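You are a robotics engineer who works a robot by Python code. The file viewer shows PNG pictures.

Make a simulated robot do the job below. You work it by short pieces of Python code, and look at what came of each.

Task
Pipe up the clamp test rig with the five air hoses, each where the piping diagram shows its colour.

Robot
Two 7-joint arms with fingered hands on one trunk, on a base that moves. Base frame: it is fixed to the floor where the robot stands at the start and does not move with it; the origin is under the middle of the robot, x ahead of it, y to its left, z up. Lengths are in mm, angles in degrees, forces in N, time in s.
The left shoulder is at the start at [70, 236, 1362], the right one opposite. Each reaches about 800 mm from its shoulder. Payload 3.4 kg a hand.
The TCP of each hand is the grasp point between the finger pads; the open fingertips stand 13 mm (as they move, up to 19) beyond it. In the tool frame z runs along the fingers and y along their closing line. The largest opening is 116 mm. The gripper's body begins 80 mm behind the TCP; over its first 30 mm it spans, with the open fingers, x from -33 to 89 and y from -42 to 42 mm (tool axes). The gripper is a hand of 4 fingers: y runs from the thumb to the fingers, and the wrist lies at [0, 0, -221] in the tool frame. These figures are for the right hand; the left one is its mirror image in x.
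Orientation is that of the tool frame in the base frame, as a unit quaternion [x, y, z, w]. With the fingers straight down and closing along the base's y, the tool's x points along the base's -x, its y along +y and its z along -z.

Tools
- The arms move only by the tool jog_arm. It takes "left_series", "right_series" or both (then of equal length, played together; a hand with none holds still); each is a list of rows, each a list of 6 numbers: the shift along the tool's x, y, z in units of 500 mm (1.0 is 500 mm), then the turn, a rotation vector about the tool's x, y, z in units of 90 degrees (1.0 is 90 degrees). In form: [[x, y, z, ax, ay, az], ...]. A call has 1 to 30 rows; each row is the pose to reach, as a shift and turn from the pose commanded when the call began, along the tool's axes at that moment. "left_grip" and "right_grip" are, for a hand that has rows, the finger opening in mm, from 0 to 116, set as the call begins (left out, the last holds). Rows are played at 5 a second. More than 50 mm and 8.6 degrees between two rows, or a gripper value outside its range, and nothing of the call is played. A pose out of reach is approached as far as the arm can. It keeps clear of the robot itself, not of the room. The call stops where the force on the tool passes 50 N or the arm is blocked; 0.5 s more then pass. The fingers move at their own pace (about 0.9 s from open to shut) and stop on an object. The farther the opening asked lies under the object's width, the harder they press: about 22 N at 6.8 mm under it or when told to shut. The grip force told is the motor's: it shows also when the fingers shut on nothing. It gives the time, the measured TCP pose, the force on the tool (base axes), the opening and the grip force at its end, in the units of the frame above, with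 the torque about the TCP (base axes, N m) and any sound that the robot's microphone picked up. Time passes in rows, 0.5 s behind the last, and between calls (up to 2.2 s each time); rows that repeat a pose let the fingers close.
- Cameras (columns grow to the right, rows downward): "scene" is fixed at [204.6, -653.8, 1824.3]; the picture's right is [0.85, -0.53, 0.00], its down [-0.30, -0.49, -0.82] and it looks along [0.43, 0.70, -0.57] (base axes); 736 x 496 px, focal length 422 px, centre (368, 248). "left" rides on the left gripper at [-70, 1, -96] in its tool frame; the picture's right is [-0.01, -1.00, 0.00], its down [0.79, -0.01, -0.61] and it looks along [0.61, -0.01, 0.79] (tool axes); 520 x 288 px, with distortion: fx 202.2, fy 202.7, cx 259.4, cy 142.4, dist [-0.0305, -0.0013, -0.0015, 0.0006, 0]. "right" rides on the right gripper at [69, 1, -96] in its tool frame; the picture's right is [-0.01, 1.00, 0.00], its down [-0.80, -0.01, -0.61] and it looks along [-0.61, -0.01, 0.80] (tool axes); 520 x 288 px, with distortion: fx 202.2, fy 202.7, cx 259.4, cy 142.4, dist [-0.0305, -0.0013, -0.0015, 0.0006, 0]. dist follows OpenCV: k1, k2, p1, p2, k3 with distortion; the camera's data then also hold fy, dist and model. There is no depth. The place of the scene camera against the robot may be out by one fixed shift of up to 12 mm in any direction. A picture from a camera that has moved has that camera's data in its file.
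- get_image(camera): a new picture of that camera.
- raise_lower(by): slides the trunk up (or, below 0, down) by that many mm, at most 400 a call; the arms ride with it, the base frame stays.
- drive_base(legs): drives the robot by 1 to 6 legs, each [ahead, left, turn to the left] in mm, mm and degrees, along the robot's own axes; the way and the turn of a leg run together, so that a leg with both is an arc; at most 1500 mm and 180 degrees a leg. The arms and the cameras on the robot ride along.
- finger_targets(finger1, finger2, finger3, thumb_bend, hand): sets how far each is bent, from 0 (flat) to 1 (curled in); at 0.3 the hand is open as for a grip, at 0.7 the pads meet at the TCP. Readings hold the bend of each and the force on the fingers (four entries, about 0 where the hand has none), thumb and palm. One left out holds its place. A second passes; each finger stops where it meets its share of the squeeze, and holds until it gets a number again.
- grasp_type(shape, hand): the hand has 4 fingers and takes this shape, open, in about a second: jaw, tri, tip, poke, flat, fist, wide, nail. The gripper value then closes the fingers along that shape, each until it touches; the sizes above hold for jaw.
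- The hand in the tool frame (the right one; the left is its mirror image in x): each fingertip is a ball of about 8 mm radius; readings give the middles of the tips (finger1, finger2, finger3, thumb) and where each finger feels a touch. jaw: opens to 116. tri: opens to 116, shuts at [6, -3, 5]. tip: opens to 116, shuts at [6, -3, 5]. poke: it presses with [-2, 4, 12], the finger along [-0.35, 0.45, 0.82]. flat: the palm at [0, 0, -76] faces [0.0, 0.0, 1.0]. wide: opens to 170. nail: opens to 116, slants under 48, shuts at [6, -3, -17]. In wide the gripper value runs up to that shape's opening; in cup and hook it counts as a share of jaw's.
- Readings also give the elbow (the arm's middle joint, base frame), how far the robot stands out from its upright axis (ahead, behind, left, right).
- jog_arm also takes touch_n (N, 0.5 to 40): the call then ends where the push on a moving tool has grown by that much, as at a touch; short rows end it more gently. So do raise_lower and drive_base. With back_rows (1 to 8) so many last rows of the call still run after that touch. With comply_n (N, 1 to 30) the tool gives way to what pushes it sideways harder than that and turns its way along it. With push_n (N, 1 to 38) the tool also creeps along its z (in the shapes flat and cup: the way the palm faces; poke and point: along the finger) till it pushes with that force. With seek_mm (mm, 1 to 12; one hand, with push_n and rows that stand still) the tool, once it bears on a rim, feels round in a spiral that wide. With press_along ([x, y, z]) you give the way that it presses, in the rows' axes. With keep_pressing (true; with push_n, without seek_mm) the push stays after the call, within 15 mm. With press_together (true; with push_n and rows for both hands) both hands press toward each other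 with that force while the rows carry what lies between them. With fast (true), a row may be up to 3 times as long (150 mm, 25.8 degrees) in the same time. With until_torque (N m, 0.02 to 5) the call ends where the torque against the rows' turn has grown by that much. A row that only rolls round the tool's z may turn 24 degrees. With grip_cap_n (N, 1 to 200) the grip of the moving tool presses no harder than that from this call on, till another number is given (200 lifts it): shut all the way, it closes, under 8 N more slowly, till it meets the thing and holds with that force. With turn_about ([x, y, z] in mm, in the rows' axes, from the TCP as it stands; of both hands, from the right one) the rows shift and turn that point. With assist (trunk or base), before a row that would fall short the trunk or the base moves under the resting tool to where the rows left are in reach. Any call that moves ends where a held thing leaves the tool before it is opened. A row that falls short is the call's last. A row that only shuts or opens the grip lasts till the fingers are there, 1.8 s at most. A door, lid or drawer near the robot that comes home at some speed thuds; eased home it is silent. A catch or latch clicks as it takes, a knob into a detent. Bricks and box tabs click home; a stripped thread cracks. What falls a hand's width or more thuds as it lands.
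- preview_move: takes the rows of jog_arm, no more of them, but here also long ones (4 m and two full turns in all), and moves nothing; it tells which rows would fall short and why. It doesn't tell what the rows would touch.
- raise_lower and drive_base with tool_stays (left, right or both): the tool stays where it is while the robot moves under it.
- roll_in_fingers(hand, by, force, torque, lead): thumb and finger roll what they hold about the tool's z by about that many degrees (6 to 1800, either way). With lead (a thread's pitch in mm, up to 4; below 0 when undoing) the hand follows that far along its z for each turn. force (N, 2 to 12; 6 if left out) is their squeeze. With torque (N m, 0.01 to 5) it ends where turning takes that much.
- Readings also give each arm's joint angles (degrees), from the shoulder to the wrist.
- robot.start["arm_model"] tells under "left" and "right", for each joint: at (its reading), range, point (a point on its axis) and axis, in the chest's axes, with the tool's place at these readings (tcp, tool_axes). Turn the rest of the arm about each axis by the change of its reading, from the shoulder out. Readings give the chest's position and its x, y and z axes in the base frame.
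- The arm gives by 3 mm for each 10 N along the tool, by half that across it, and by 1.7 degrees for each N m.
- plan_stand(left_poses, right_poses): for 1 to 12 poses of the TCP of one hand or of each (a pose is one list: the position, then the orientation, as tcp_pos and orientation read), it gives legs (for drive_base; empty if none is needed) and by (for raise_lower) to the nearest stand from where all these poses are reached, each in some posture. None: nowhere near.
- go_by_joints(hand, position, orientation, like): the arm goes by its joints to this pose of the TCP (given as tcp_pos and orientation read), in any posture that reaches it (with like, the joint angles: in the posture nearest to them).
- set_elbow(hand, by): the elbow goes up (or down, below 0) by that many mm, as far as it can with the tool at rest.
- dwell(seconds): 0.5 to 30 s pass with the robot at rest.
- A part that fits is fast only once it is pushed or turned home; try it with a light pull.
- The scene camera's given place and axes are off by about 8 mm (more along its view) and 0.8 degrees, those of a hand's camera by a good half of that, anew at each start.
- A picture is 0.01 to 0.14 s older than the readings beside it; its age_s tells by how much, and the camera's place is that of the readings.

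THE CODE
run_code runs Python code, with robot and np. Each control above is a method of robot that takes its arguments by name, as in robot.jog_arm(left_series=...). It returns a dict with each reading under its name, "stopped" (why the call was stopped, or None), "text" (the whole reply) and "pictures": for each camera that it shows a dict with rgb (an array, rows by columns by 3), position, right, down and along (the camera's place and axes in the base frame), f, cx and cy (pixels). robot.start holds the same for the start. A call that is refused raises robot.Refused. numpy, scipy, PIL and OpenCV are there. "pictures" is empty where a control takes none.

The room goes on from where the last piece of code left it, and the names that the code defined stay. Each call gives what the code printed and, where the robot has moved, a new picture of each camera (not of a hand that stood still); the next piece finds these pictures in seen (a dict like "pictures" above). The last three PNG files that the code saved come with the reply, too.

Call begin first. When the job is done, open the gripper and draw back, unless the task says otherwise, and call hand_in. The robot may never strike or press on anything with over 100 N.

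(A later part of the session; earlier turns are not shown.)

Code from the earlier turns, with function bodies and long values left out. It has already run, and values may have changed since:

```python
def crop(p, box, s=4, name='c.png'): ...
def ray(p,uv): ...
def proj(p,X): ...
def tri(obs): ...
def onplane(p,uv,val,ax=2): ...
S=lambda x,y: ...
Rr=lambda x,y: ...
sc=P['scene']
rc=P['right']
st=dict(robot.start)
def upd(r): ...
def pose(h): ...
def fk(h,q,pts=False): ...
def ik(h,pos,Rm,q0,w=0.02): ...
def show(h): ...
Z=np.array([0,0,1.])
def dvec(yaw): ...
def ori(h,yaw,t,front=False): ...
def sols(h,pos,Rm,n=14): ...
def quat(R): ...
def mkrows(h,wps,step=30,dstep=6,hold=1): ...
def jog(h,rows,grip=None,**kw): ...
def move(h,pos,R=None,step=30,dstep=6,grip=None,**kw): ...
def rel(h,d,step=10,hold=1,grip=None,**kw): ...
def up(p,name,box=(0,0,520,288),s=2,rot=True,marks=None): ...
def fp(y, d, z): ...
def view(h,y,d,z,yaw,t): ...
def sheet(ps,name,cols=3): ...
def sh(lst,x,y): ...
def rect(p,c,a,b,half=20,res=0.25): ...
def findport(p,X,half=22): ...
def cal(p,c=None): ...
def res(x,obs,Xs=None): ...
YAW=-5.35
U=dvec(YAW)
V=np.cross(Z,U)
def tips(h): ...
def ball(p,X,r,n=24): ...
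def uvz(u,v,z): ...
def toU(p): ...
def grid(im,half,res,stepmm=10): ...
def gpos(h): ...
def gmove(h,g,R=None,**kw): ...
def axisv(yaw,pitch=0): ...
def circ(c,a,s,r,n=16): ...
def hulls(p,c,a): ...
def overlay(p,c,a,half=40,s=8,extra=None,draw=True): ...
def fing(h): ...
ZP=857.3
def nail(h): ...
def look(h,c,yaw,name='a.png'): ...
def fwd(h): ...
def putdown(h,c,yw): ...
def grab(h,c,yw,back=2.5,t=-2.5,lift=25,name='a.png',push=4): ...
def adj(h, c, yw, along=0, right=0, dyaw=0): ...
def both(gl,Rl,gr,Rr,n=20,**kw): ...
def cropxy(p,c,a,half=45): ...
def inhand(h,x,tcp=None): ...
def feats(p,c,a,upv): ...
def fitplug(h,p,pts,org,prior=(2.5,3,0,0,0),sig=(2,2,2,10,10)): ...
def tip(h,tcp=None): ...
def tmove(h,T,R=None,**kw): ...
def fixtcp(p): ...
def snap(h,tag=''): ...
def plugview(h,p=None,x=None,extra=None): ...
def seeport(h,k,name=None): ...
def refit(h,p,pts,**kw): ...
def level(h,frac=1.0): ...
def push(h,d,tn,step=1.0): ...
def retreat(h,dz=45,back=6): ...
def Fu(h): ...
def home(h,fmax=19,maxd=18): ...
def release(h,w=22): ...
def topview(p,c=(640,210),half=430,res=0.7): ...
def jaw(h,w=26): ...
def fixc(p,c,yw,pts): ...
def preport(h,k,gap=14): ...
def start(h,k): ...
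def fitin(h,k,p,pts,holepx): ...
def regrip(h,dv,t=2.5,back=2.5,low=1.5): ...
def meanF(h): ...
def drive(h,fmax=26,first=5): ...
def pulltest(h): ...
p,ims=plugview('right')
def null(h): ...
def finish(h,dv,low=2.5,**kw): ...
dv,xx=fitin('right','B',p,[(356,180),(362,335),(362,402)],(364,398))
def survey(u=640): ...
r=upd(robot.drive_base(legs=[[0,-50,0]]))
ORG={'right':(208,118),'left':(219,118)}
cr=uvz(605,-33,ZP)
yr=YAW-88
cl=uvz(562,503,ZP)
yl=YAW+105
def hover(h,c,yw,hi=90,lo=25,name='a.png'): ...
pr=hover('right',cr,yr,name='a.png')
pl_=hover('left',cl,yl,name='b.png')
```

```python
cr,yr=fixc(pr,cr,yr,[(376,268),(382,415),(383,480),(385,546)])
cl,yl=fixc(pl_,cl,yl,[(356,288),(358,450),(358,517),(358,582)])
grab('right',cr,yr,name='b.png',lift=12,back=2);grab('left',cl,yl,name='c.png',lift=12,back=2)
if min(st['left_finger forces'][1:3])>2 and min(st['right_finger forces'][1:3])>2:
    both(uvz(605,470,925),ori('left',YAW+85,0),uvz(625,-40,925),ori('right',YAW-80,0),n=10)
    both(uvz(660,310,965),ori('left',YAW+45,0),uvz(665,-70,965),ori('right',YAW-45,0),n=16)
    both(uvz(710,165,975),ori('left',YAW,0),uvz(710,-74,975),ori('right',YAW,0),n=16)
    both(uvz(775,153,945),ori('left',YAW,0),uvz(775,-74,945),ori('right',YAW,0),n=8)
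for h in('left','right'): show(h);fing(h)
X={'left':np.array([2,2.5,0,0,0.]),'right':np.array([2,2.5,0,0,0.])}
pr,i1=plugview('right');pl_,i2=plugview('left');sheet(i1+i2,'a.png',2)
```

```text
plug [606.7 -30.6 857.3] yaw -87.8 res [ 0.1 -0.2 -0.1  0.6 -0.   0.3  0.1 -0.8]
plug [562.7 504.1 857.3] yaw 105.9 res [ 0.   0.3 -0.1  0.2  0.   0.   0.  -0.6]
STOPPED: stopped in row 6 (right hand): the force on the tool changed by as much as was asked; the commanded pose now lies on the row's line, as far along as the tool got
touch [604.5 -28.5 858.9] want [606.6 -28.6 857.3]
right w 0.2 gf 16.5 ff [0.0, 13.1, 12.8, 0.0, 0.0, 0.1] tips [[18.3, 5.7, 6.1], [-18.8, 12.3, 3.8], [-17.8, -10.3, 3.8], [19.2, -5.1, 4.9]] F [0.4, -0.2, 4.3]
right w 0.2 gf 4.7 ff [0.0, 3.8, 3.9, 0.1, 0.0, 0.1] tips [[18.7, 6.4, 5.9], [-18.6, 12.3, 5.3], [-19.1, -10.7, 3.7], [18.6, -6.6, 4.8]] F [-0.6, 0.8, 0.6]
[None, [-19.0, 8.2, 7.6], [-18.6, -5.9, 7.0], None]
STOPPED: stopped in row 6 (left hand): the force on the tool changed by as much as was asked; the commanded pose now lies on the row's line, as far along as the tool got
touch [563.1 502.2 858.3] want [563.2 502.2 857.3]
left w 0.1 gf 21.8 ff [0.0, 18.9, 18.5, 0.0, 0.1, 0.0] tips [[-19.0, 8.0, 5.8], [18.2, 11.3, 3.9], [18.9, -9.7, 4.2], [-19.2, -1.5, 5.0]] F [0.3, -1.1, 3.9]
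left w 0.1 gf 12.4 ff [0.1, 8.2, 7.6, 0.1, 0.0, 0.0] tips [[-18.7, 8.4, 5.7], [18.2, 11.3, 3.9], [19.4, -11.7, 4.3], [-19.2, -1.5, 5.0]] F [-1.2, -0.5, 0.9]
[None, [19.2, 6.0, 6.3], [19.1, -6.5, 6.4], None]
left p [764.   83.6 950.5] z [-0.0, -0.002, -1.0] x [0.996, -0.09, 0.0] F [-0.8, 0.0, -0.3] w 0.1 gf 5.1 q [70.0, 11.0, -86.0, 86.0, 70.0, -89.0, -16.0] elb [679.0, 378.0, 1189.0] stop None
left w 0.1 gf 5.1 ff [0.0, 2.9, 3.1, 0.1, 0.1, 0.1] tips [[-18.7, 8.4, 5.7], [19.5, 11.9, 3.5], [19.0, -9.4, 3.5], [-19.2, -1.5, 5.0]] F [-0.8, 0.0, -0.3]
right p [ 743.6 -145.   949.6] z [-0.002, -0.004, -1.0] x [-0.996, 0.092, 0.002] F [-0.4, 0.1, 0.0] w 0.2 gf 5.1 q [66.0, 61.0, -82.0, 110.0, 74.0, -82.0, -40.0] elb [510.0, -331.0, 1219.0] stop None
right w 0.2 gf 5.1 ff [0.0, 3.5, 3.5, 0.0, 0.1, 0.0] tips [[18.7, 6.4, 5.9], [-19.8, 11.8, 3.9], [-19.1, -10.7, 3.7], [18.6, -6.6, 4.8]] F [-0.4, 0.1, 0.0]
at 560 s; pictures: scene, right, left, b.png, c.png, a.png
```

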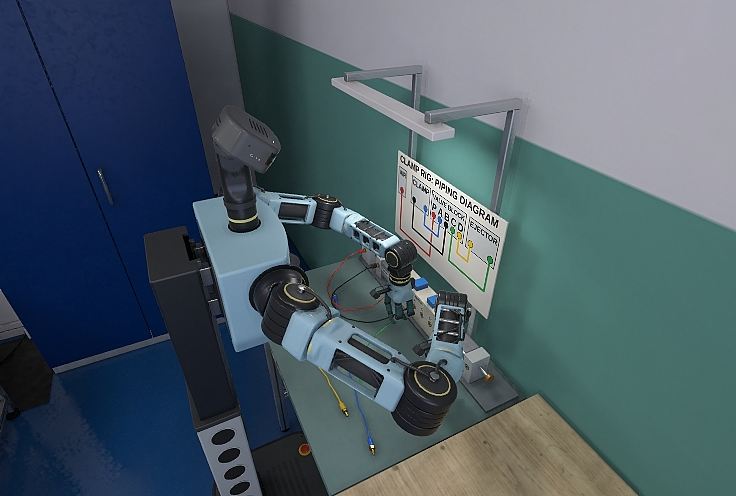

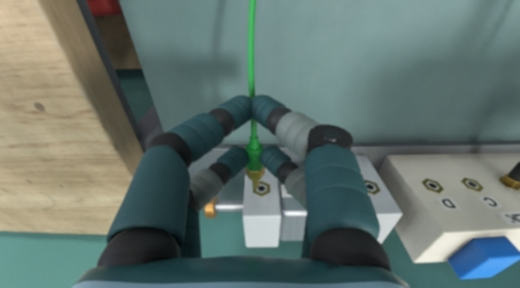

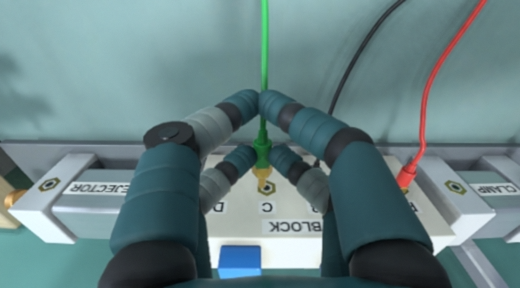

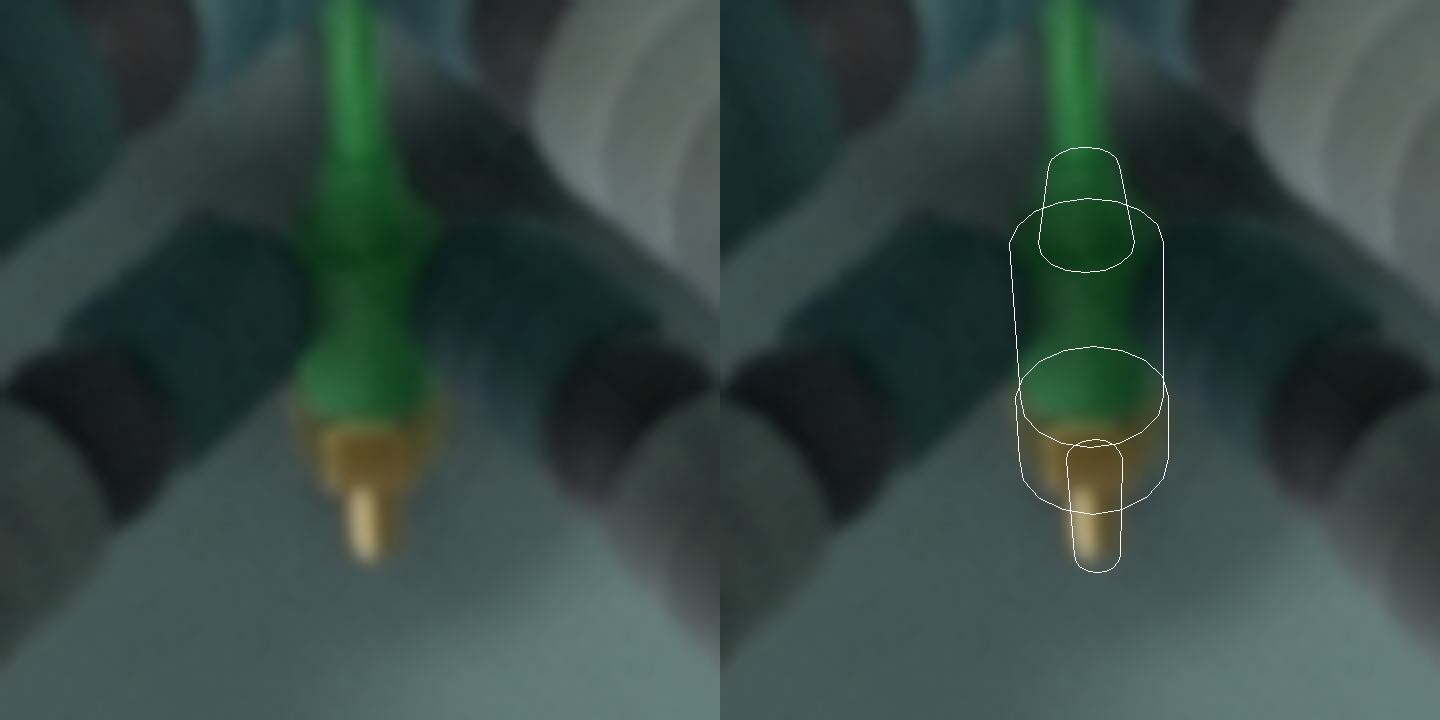

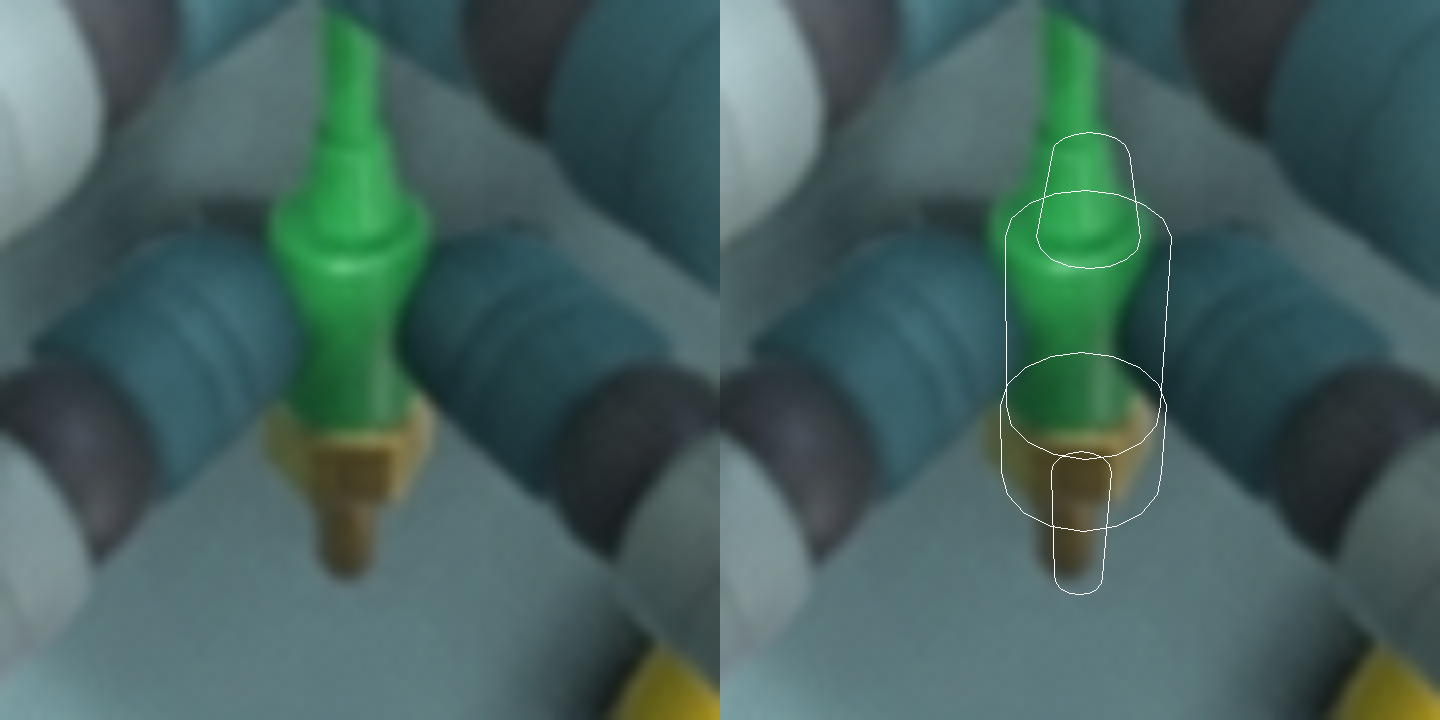

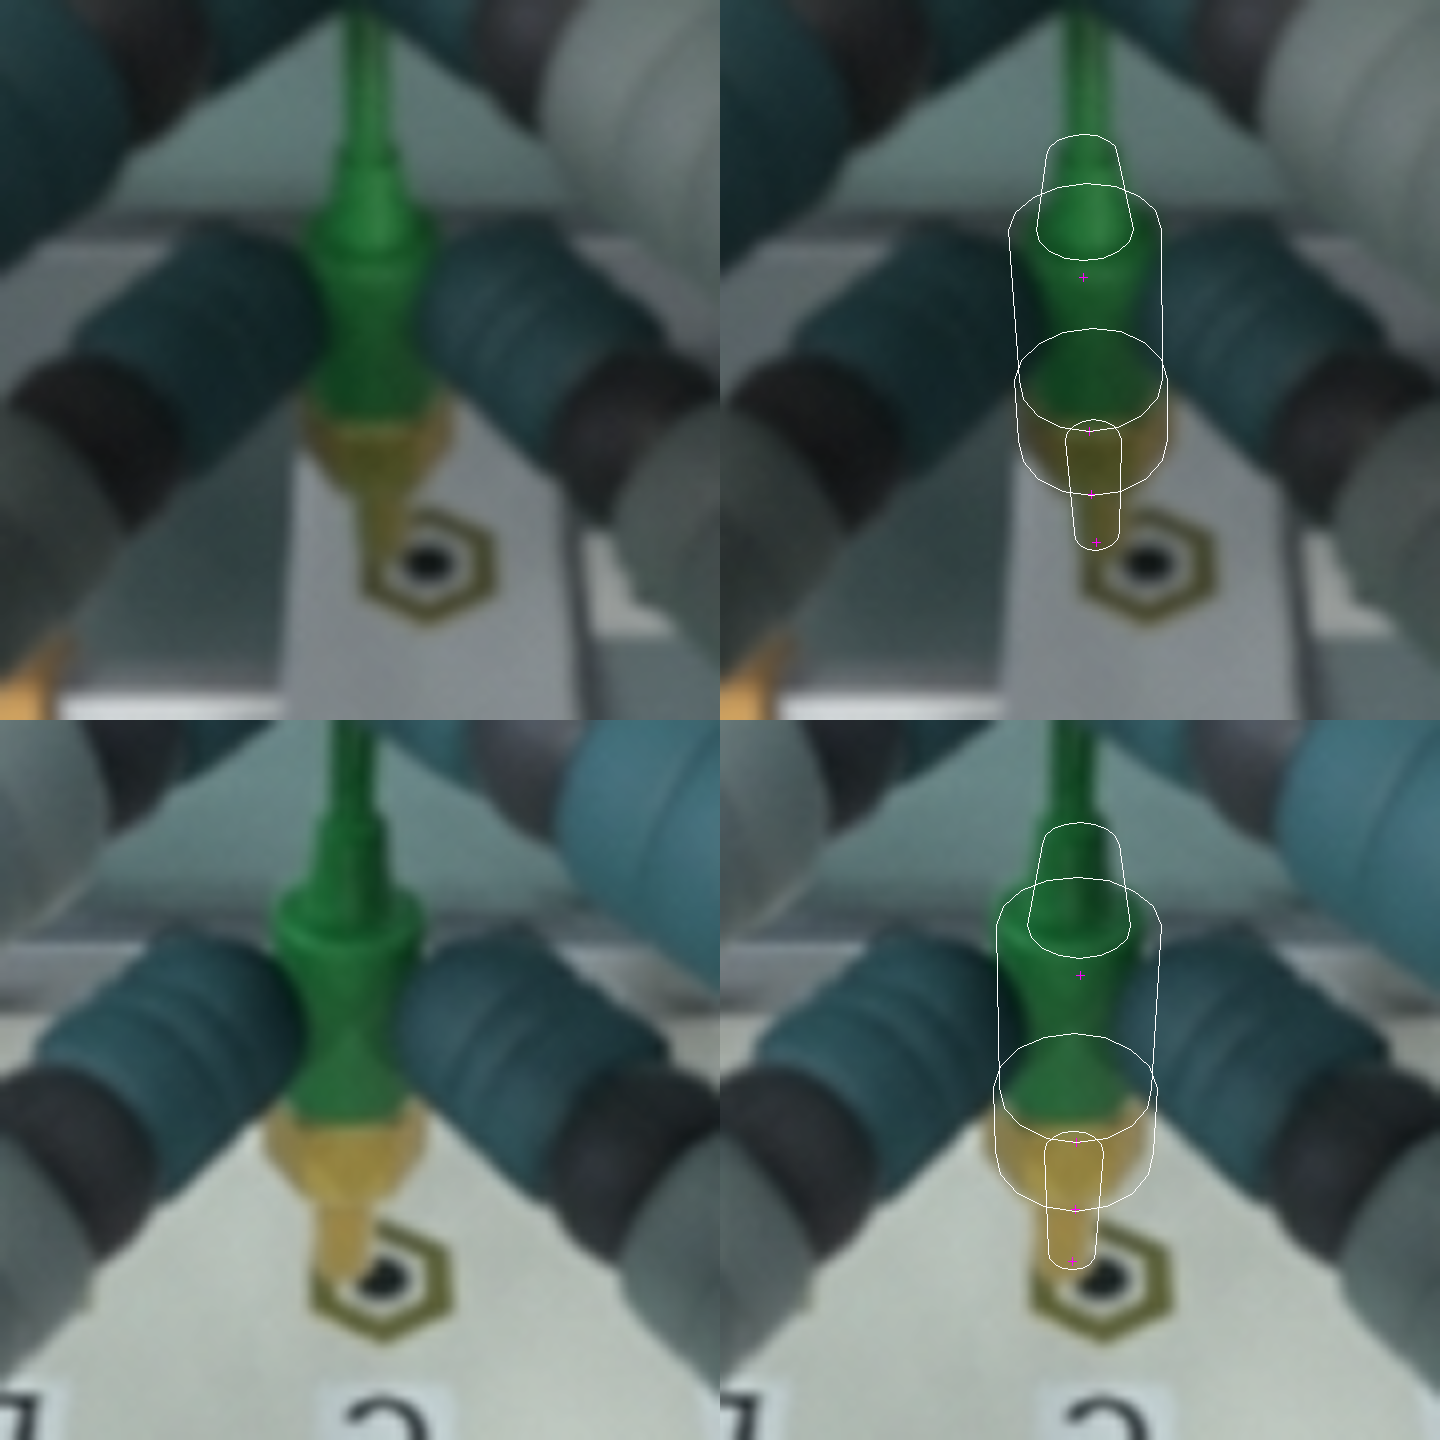

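```python
def refit(h,p,pts,dz=3.5,**kw):
    X[h]=fitplug(h,p,pts,ORG[h],prior=(2,dz,0,0,0),**kw)
refit('right',pr,[(370,270),(377,428),(380,494),(386,553)])
refit('left',pl_,[(349,230),(346,409),(345,484),(342,552)])
preport('right','EJR');preport('left','C')
er,i1,pr=seeport('right','EJR');el,i2,pl_=seeport('left','C');sheet(i1+i2,'a.png',2);show('left')
```

```text
right s,dz,dy,pitch(down+),yaw [ 2.6  3.6  0.6 -3.3  0.7] res [-0.  -0.2  0.   0.2  0.   0.2 -0.1 -0.2] sd [1.3 1.4 0.2 1.  0.6]
left s,dz,dy,pitch(down+),yaw [ 1.8  4.  -0.8 -5.8 -0.2] res [ 0.  -0.1  0.   0.2 -0.   0.1  0.  -0.1] sd [1.2 1.4 0.2 1.  0.6]
right w 0.2 gf 4.8 ff [0.1, 3.5, 3.5, 0.1, 0.1, 0.0] tips [[18.7, 6.4, 5.9], [-19.8, 11.8, 3.9], [-19.1, -10.7, 3.7], [18.6, -6.6, 4.8]] F [0.9, 0.1, -0.3]
left w 0.1 gf 4.8 ff [0.1, 2.9, 2.9, 0.0, 0.1, 0.0] tips [[-18.7, 8.4, 5.7], [19.5, 11.9, 3.5], [19.0, -9.4, 3.5], [-19.2, -1.5, 5.0]] F [-0.4, -1.0, -0.2]
right EJR score 0.92 seen-map [0.  0.7 1.2] port-tip [11.3 -0.7  0.9] axis [0.  0.7]
left C score 0.96 seen-map [ 0.  -0.2 -0. ] port-tip [13.8 -0.5  0.3] axis [-0.1  1.1]
left p [791.1  86.5 923.2] z [-0.082, 0.002, -0.997] x [0.992, -0.092, -0.082] F [-0.4, -1.0, -0.2] w 0.1 gf 4.8 q [68.0, 7.0, -85.0, 72.0, 73.0, -87.0, -26.0] elb [677.0, 361.0, 1183.0] stop None
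at 565 s; pictures: scene, right, left, a.png
```

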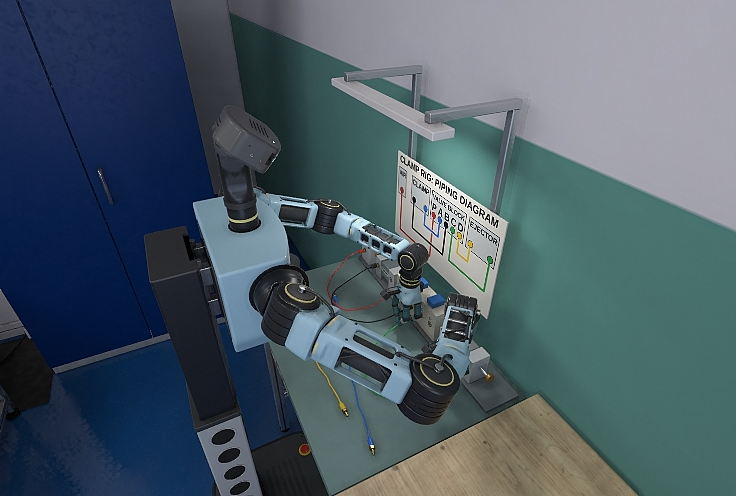

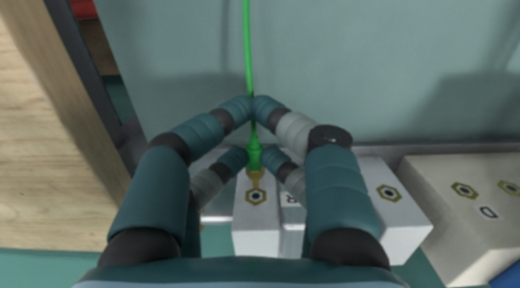

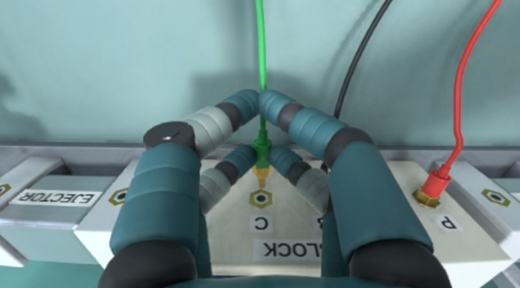

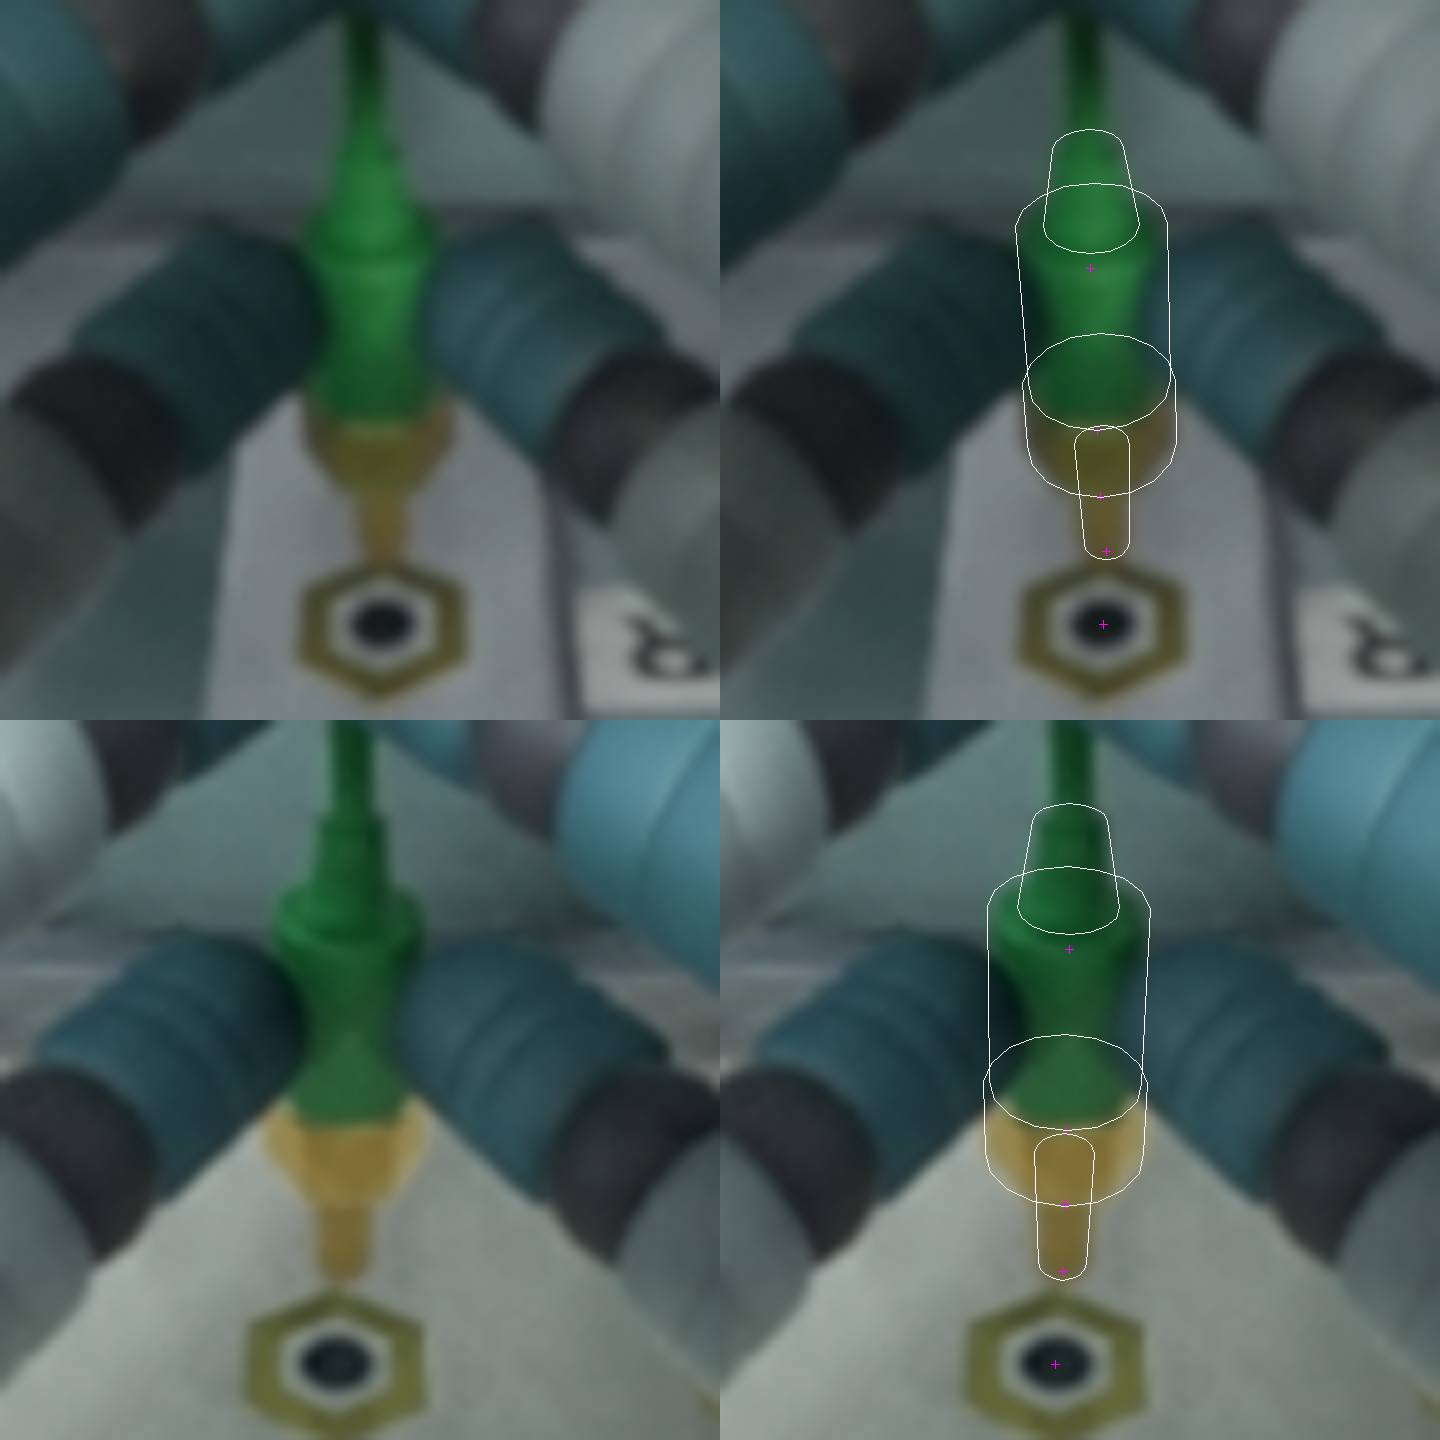

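```python
def start(h,k):
    e,i1,p=seeport(h,k)
    for it in range(3):
        rel(h,V*e[1]+Z*e[2]+U*(e[0]-5.5 if it==0 else 0),step=1.5,touch_n=2)
        e,i1,p=seeport(h,k)
        if np.hypot(*e[1:])<1.0: break
    else:
        print('not lined up');sheet(i1,'a.png',2);return False
    g0=gpos(h)@U+e[0];print('G at face contact',g0)
    r=push(h,e[0]+7,4)
    ims=[i1[1],plugview(h)[1][0]]
    print('depth',gpos(h)@U-g0)
    if gpos(h)@U-g0<2.5: print('not in?');sheet(ims,'a.png',2);return False
    for i in range(4):
        push(h,2,6);print('depth',gpos(h)@U-g0)
        if Fu(h)>5.8 or gpos(h)@U-g0>8.5 or min(st[h+'_finger forces'][1:3])<1.3: break
    ims.append(plugview(h)[1][0]);sheet(ims,'a.png',2);return True
start('left','C')
```

```text
left C score 0.96 seen-map [ 0.  -0.2 -0. ] port-tip [13.8 -0.5  0.3] axis [-0.1  1.1]
left C score 0.87 seen-map [ 0.  -0.   0.5] port-tip [4.4 0.6 1.3] axis [-0.1  1.1]
left C score 0.85 seen-map [ 0.  -0.2 -0.2] port-tip [ 4.7  0.1 -0.3] axis [-0.1  1.1]
G at face contact 812.2108434697096
F(uvz) [ 0.  -0.4  0.4] G [818.6 160.2 919. ] ff [0.0, 0.0, 0.0, 0.0, 0.0, 0.1] gf 15.0
depth 6.378007356619378
F(uvz) [-0.1 -0.  -0.1] G [819.9 159.5 919.6] ff [0.1, 0.1, 0.0, 0.0, 0.0, 0.0] gf 21.7
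depth 7.647371397936013
at 572 s; pictures: scene, left, a.png
```

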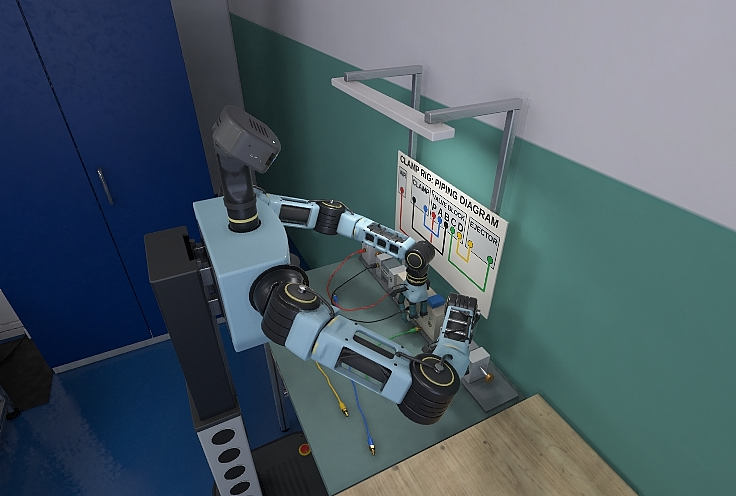

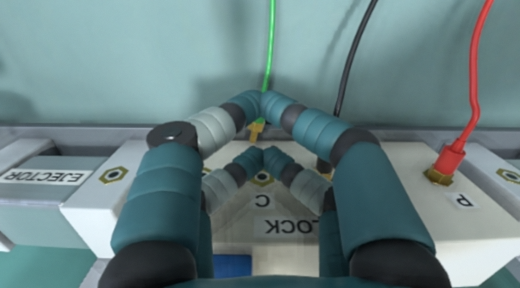

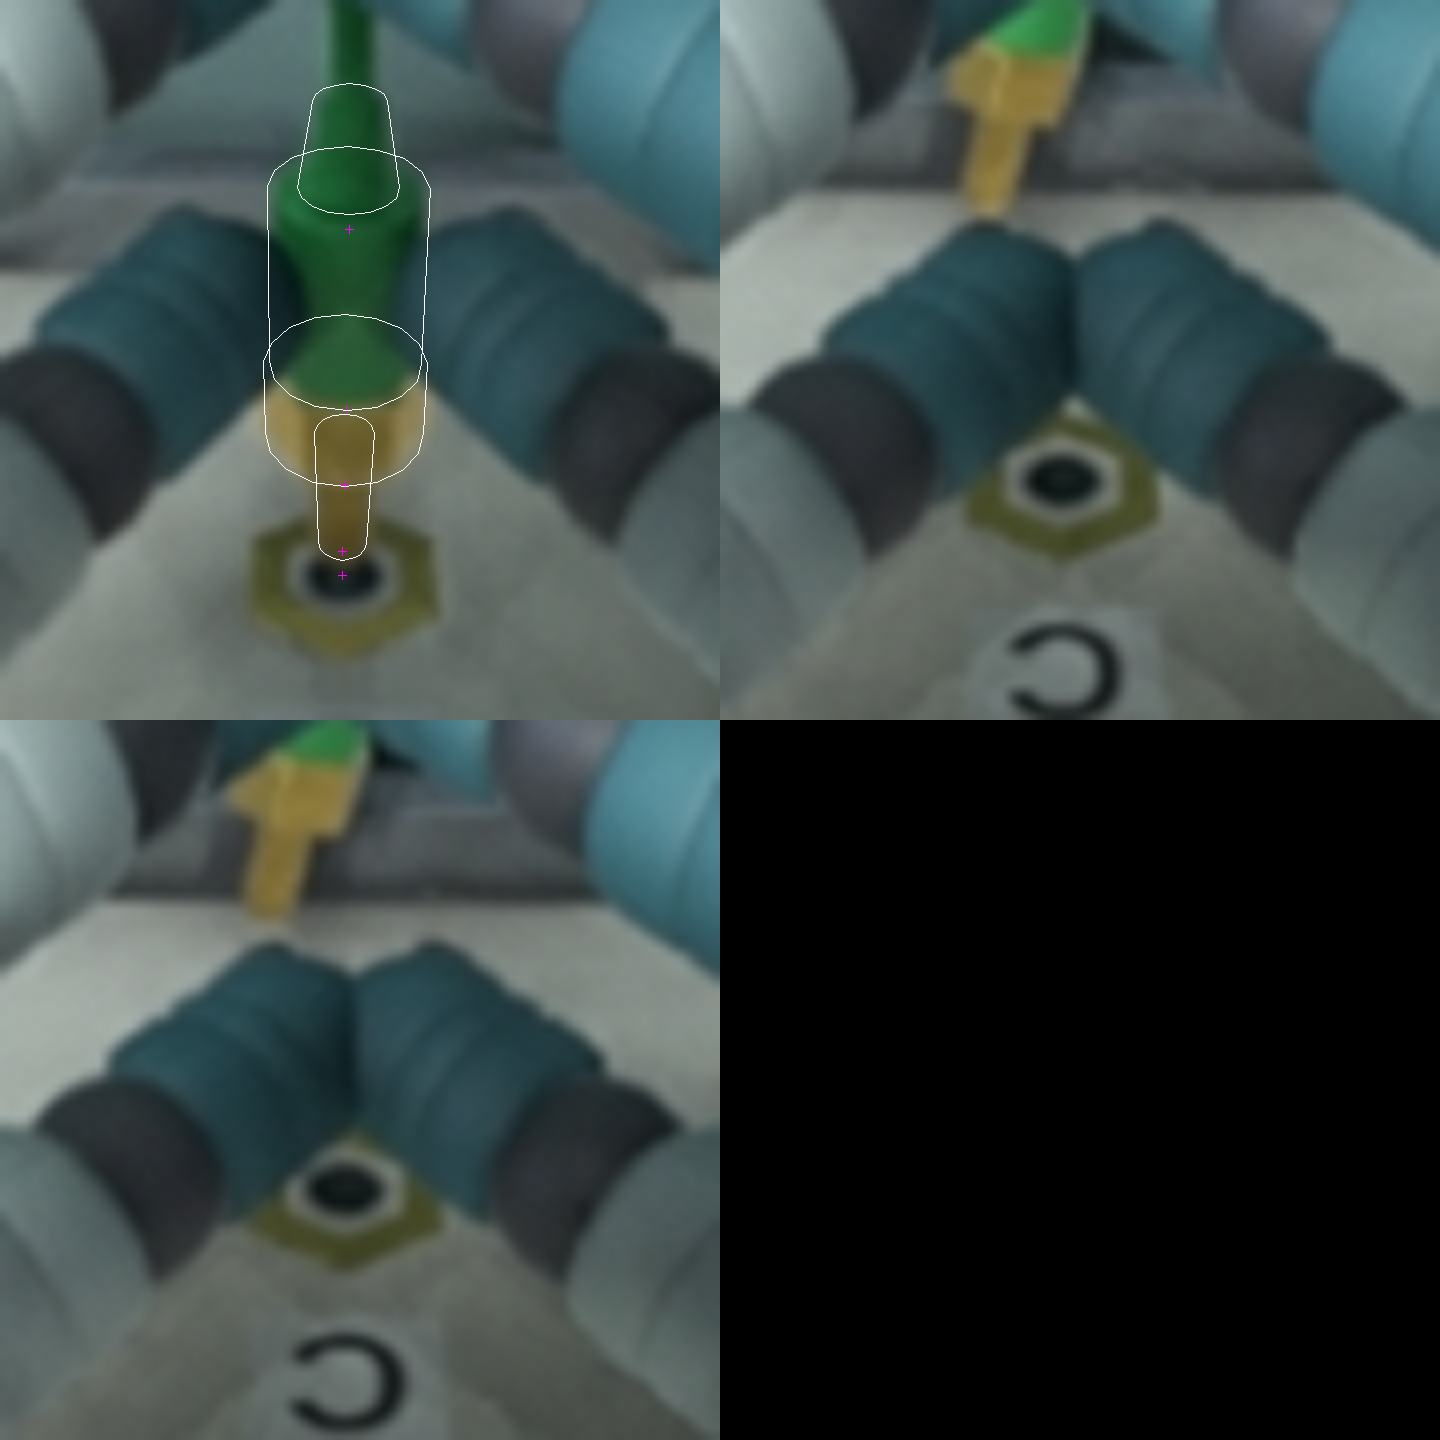

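```python
rel('left',Z*50-U*20,step=8,touch_n=4)
move('left',uvz(690,140,1000),ori('left',YAW,-12),grip=100)
a=cal(snap('left'));sheet([topview(a)],'a.png',1);fing('right')
```

```text
right w 0.2 gf 5.6 ff [0.1, 3.4, 3.4, 0.1, 0.0, 0.1] tips [[18.7, 6.4, 5.9], [-19.8, 11.8, 3.9], [-19.1, -10.7, 3.7], [18.6, -6.6, 4.8]] F [-0.8, -1.0, -0.5]
at 576 s; pictures: scene, left, a.png
```

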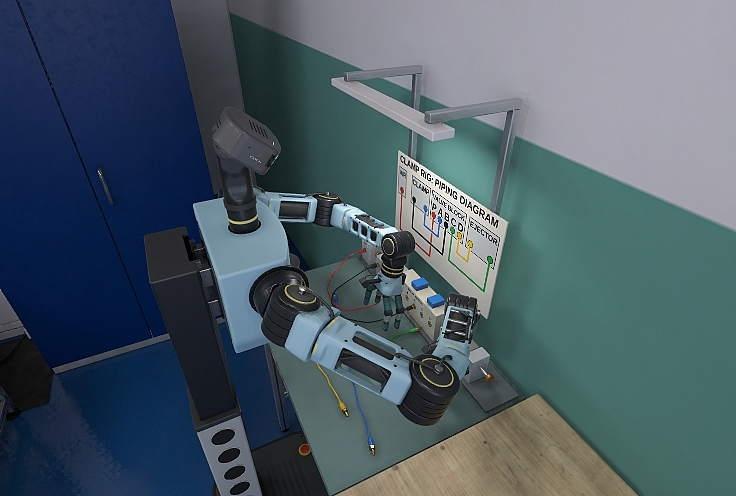

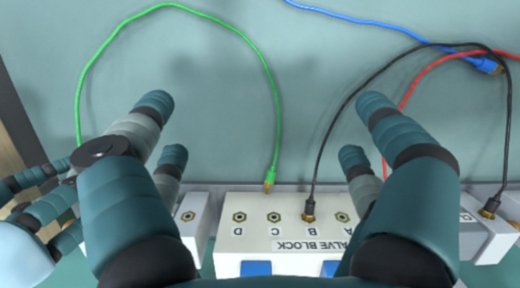

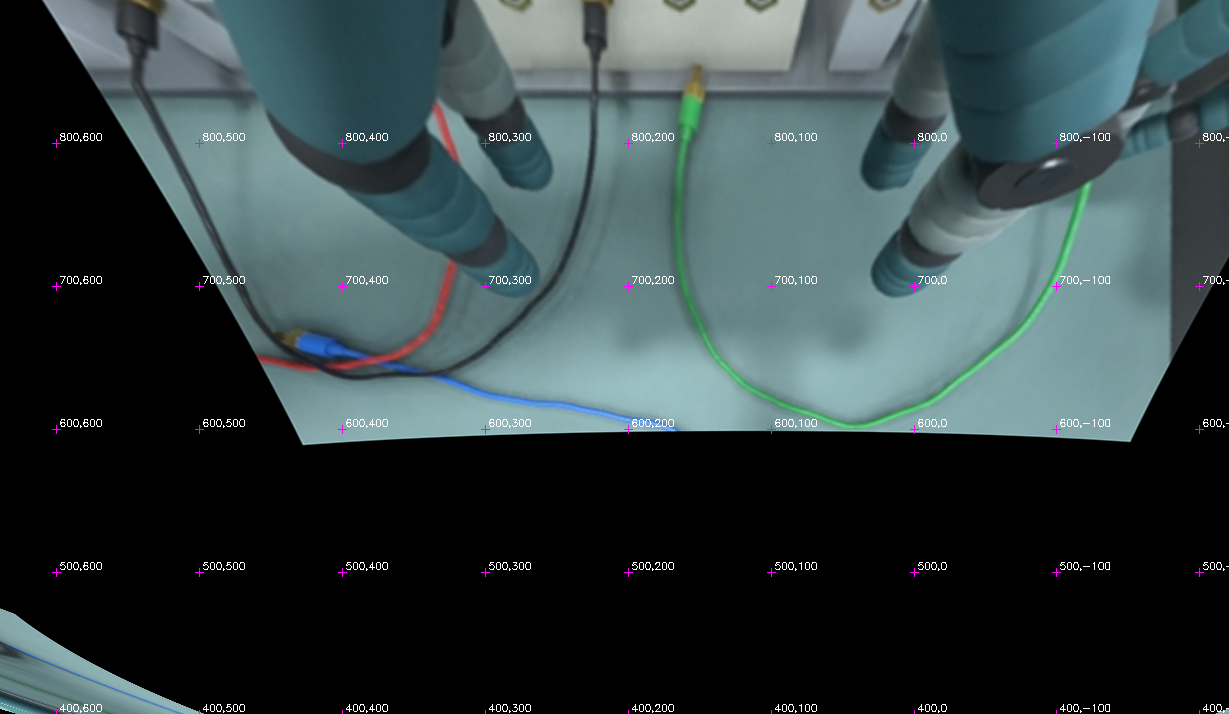

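```python
rel('right',-U*30,step=8)
putdown('right',uvz(765,-74,ZP),YAW)
rel('right',Z*30-U*30,step=15);nail('right');nail('left')
ORG={'right':(208,148),'left':(219,148)}
gmove('left',uvz(705,163,920),ori('left',YAW+12,0))
gmove('left',uvz(705,163,880),ori('left',YAW+12,0),step=10,touch_n=4)
a=cal(snap('left'));sheet([grid(rect(a,uvz(705,163,852.8),-V,-U,70,0.2),70,0.2)],'a.png',1)
```

```text
STOPPED: stopped in row 6 (right hand): the force on the tool changed by as much as was asked; the commanded pose now lies on the row's line, as far along as the tool got
down [764.  -75.  861.4]
at 596 s; pictures: scene, right, left, a.png
```

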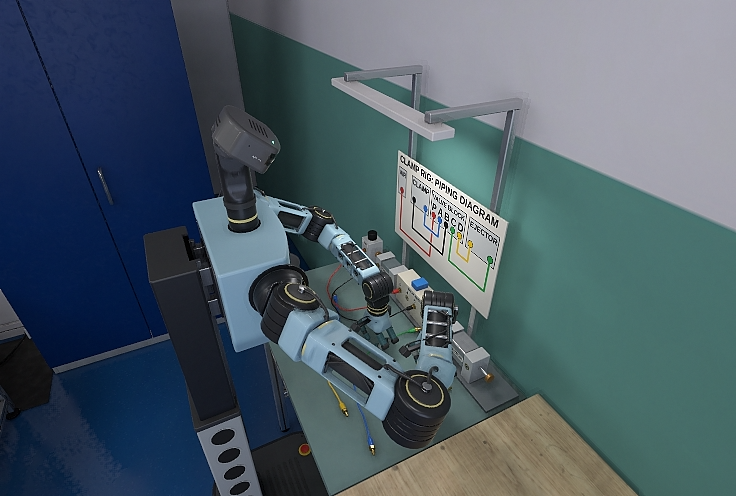

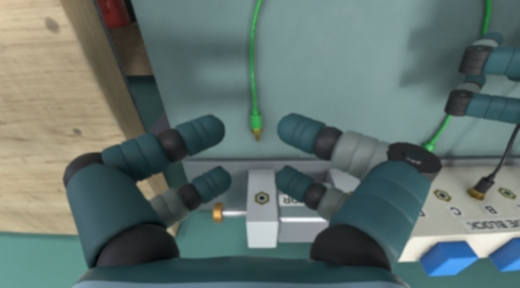

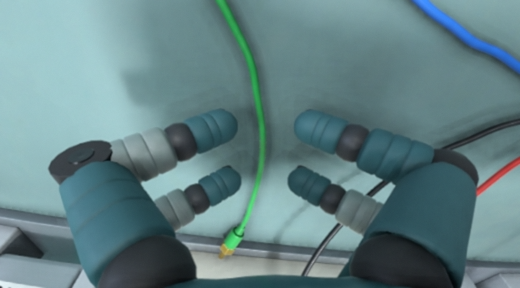

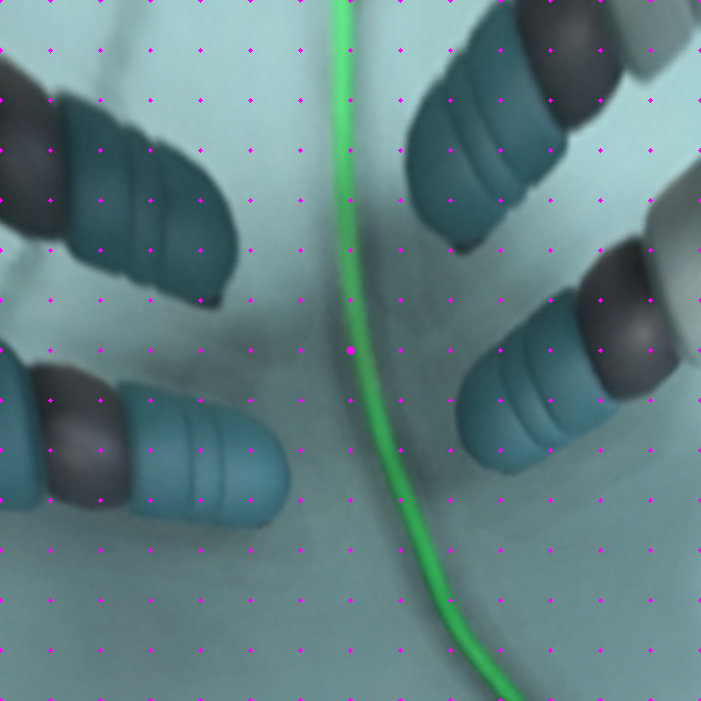

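```python
gmove('left',uvz(705,160,865),ori('left',YAW+17,0),step=6,touch_n=4)
r=rel('left',[0,0,-11],step=1.5,touch_n=2);print(toU(gpos('left')))
jog('left',[[0]*6]*4,push_n=3)
jog('left',[[0]*6]*8,grip=0,push_n=3,grip_cap_n=10);fing('left')
rel('left',Z*10,step=4);fing('left');i0=snap('left')
gmove('left',uvz(650,118,870),ori('left',YAW+15,0),step=6,dstep=2);fing('left');i1=snap('left')
sheet([i0,i1],'a.png',2)
```

```text
STOPPED: stopped in row 6 (left hand): the force on the tool changed by as much as was asked; the commanded pose now lies on the row's line, as far along as the tool got
[705.2 159.2 860.6]
left w 0.0 gf 9.8 ff [0.0, 0.0, 0.1, 0.0, 0.0, 0.1] tips [[-19.5, 8.2, -15.5], [18.3, 6.2, -16.4], [18.7, -5.6, -15.9], [-18.9, -4.4, -15.4]] F [-0.8, 0.0, 1.3]
left w 0.0 gf 9.5 ff [0.1, 0.0, 0.1, 0.1, 0.0, 0.0] tips [[-19.5, 8.2, -15.5], [18.3, 6.2, -16.4], [18.7, -5.6, -15.9], [-18.9, -4.4, -15.4]] F [0.4, 0.2, -0.1]
left w 0.0 gf 9.3 ff [0.0, 0.0, 0.0, 0.0, 0.1, 0.0] tips [[-19.5, 8.2, -15.5], [18.3, 6.2, -16.4], [18.7, -5.6, -15.9], [-18.9, -4.4, -15.4]] F [0.3, 0.0, 0.2]
at 606 s; pictures: scene, left, a.png
```

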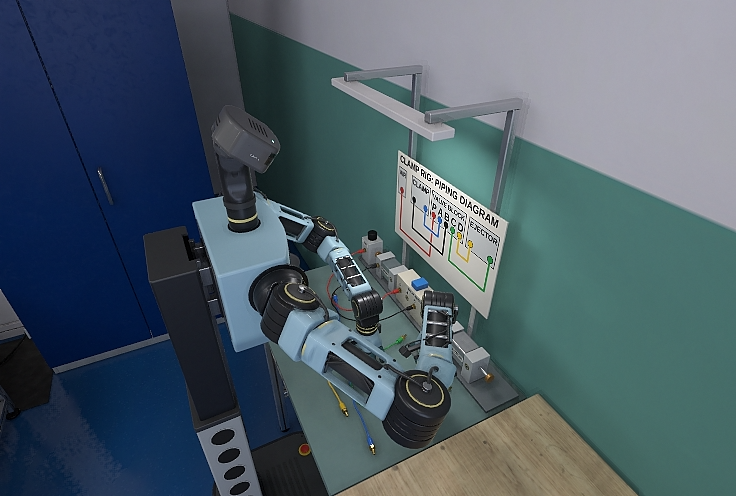

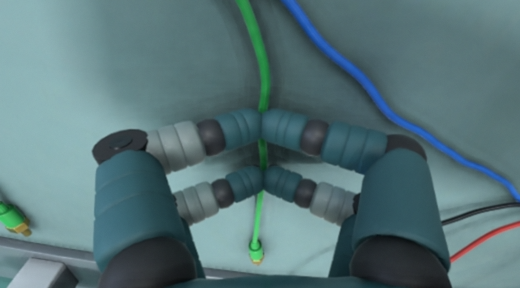

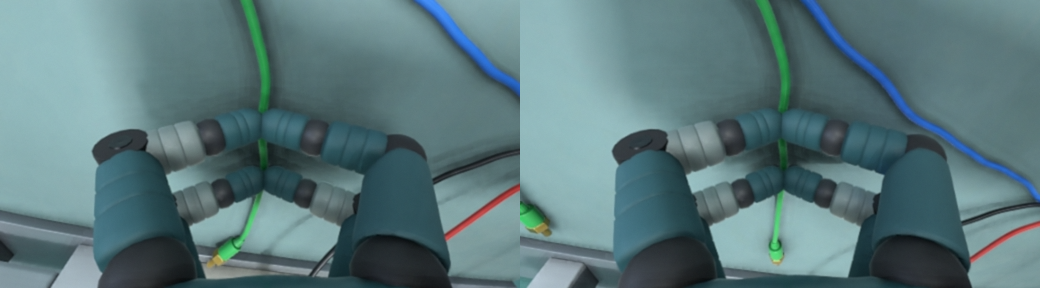

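```python
gmove('left',uvz(645,105,864),ori('left',YAW+5,0),step=5,dstep=2,touch_n=4)
jog('left',[[0]*6]*4,grip=26,grip_cap_n=200)
rel('left',Z*80,step=12)
gmove('left',uvz(720,110,960),ori('left',YAW,0))
a=cal(snap('left'));b=cal(snap('right'))
sheet([grid(rect(a,uvz(750,120,ZP),-V,-U,70,0.2),70,0.2),grid(rect(b,uvz(760,-70,ZP),-V,-U,70,0.2),70,0.2)],'a.png',2)
```

```text
at 613 s; pictures: scene, left, a.png
```

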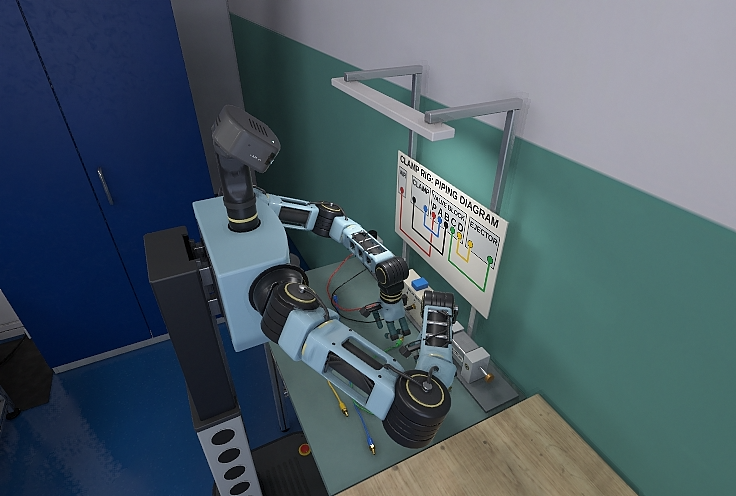

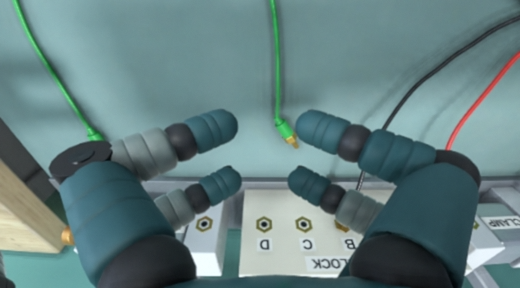

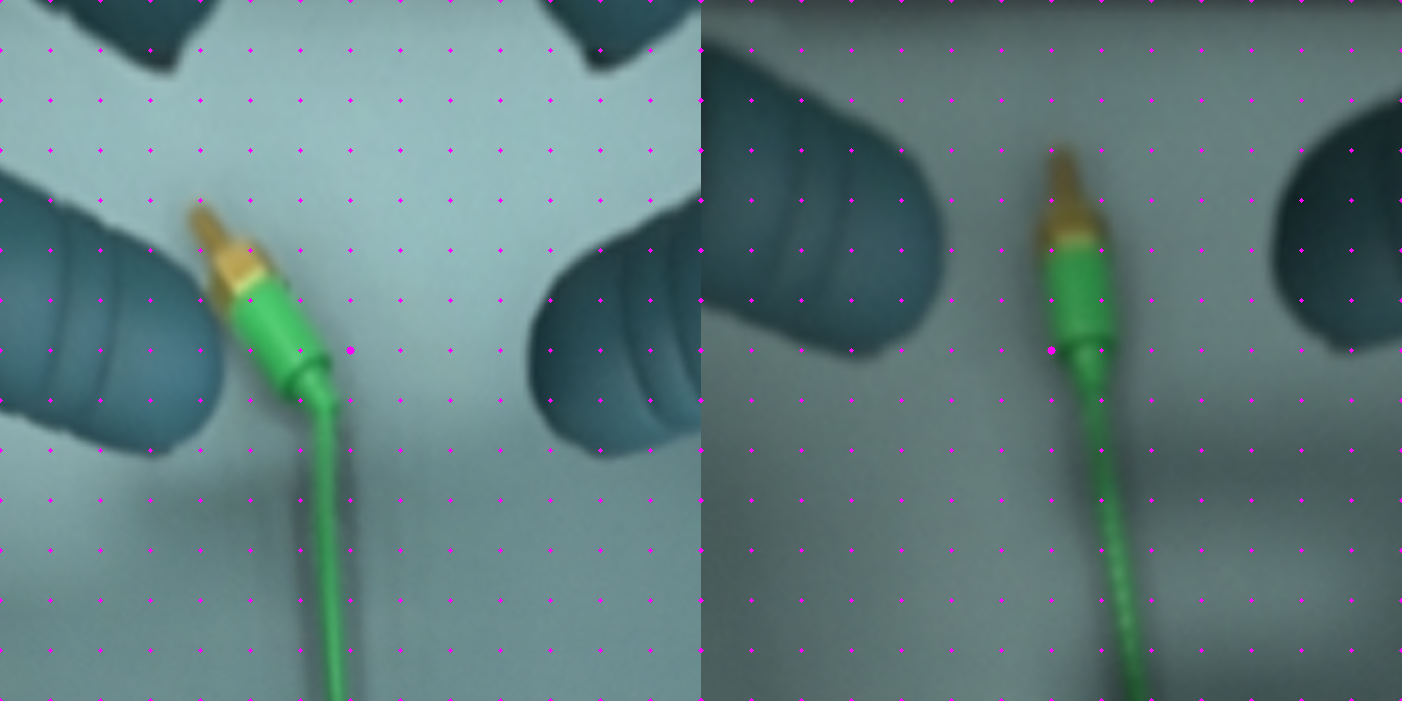

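```python
cl=uvz(753,133.4,ZP);yl=YAW+30;cr=uvz(769,-75.4,ZP);yr=YAW+6
pr=hover('right',cr,yr,name='a.png',hi=70);pl_=hover('left',cl,yl,name='b.png',hi=70)
```

```text
right p [ 739.1 -145.4  865.3] z [-0.0, 0.002, -1.0] x [-1.0, -0.014, -0.0] F [-0.7, -0.1, 0.1] w 25.7 gf 0.0 q [56.0, 57.0, -84.0, 102.0, 67.0, -72.0, -48.0] elb [510.0, -318.0, 1195.0] stop None
left p [744.2  53.4 863.3] z [0.009, -0.004, -1.0] x [0.912, 0.411, 0.007] F [0.1, -0.2, 0.2] w 26.4 gf 0.1 q [60.0, 3.0, -90.0, 75.0, 60.0, -81.0, 13.0] elb [657.0, 344.0, 1145.0] stop None
at 621 s; pictures: scene, right, left, a.png, b.png
```

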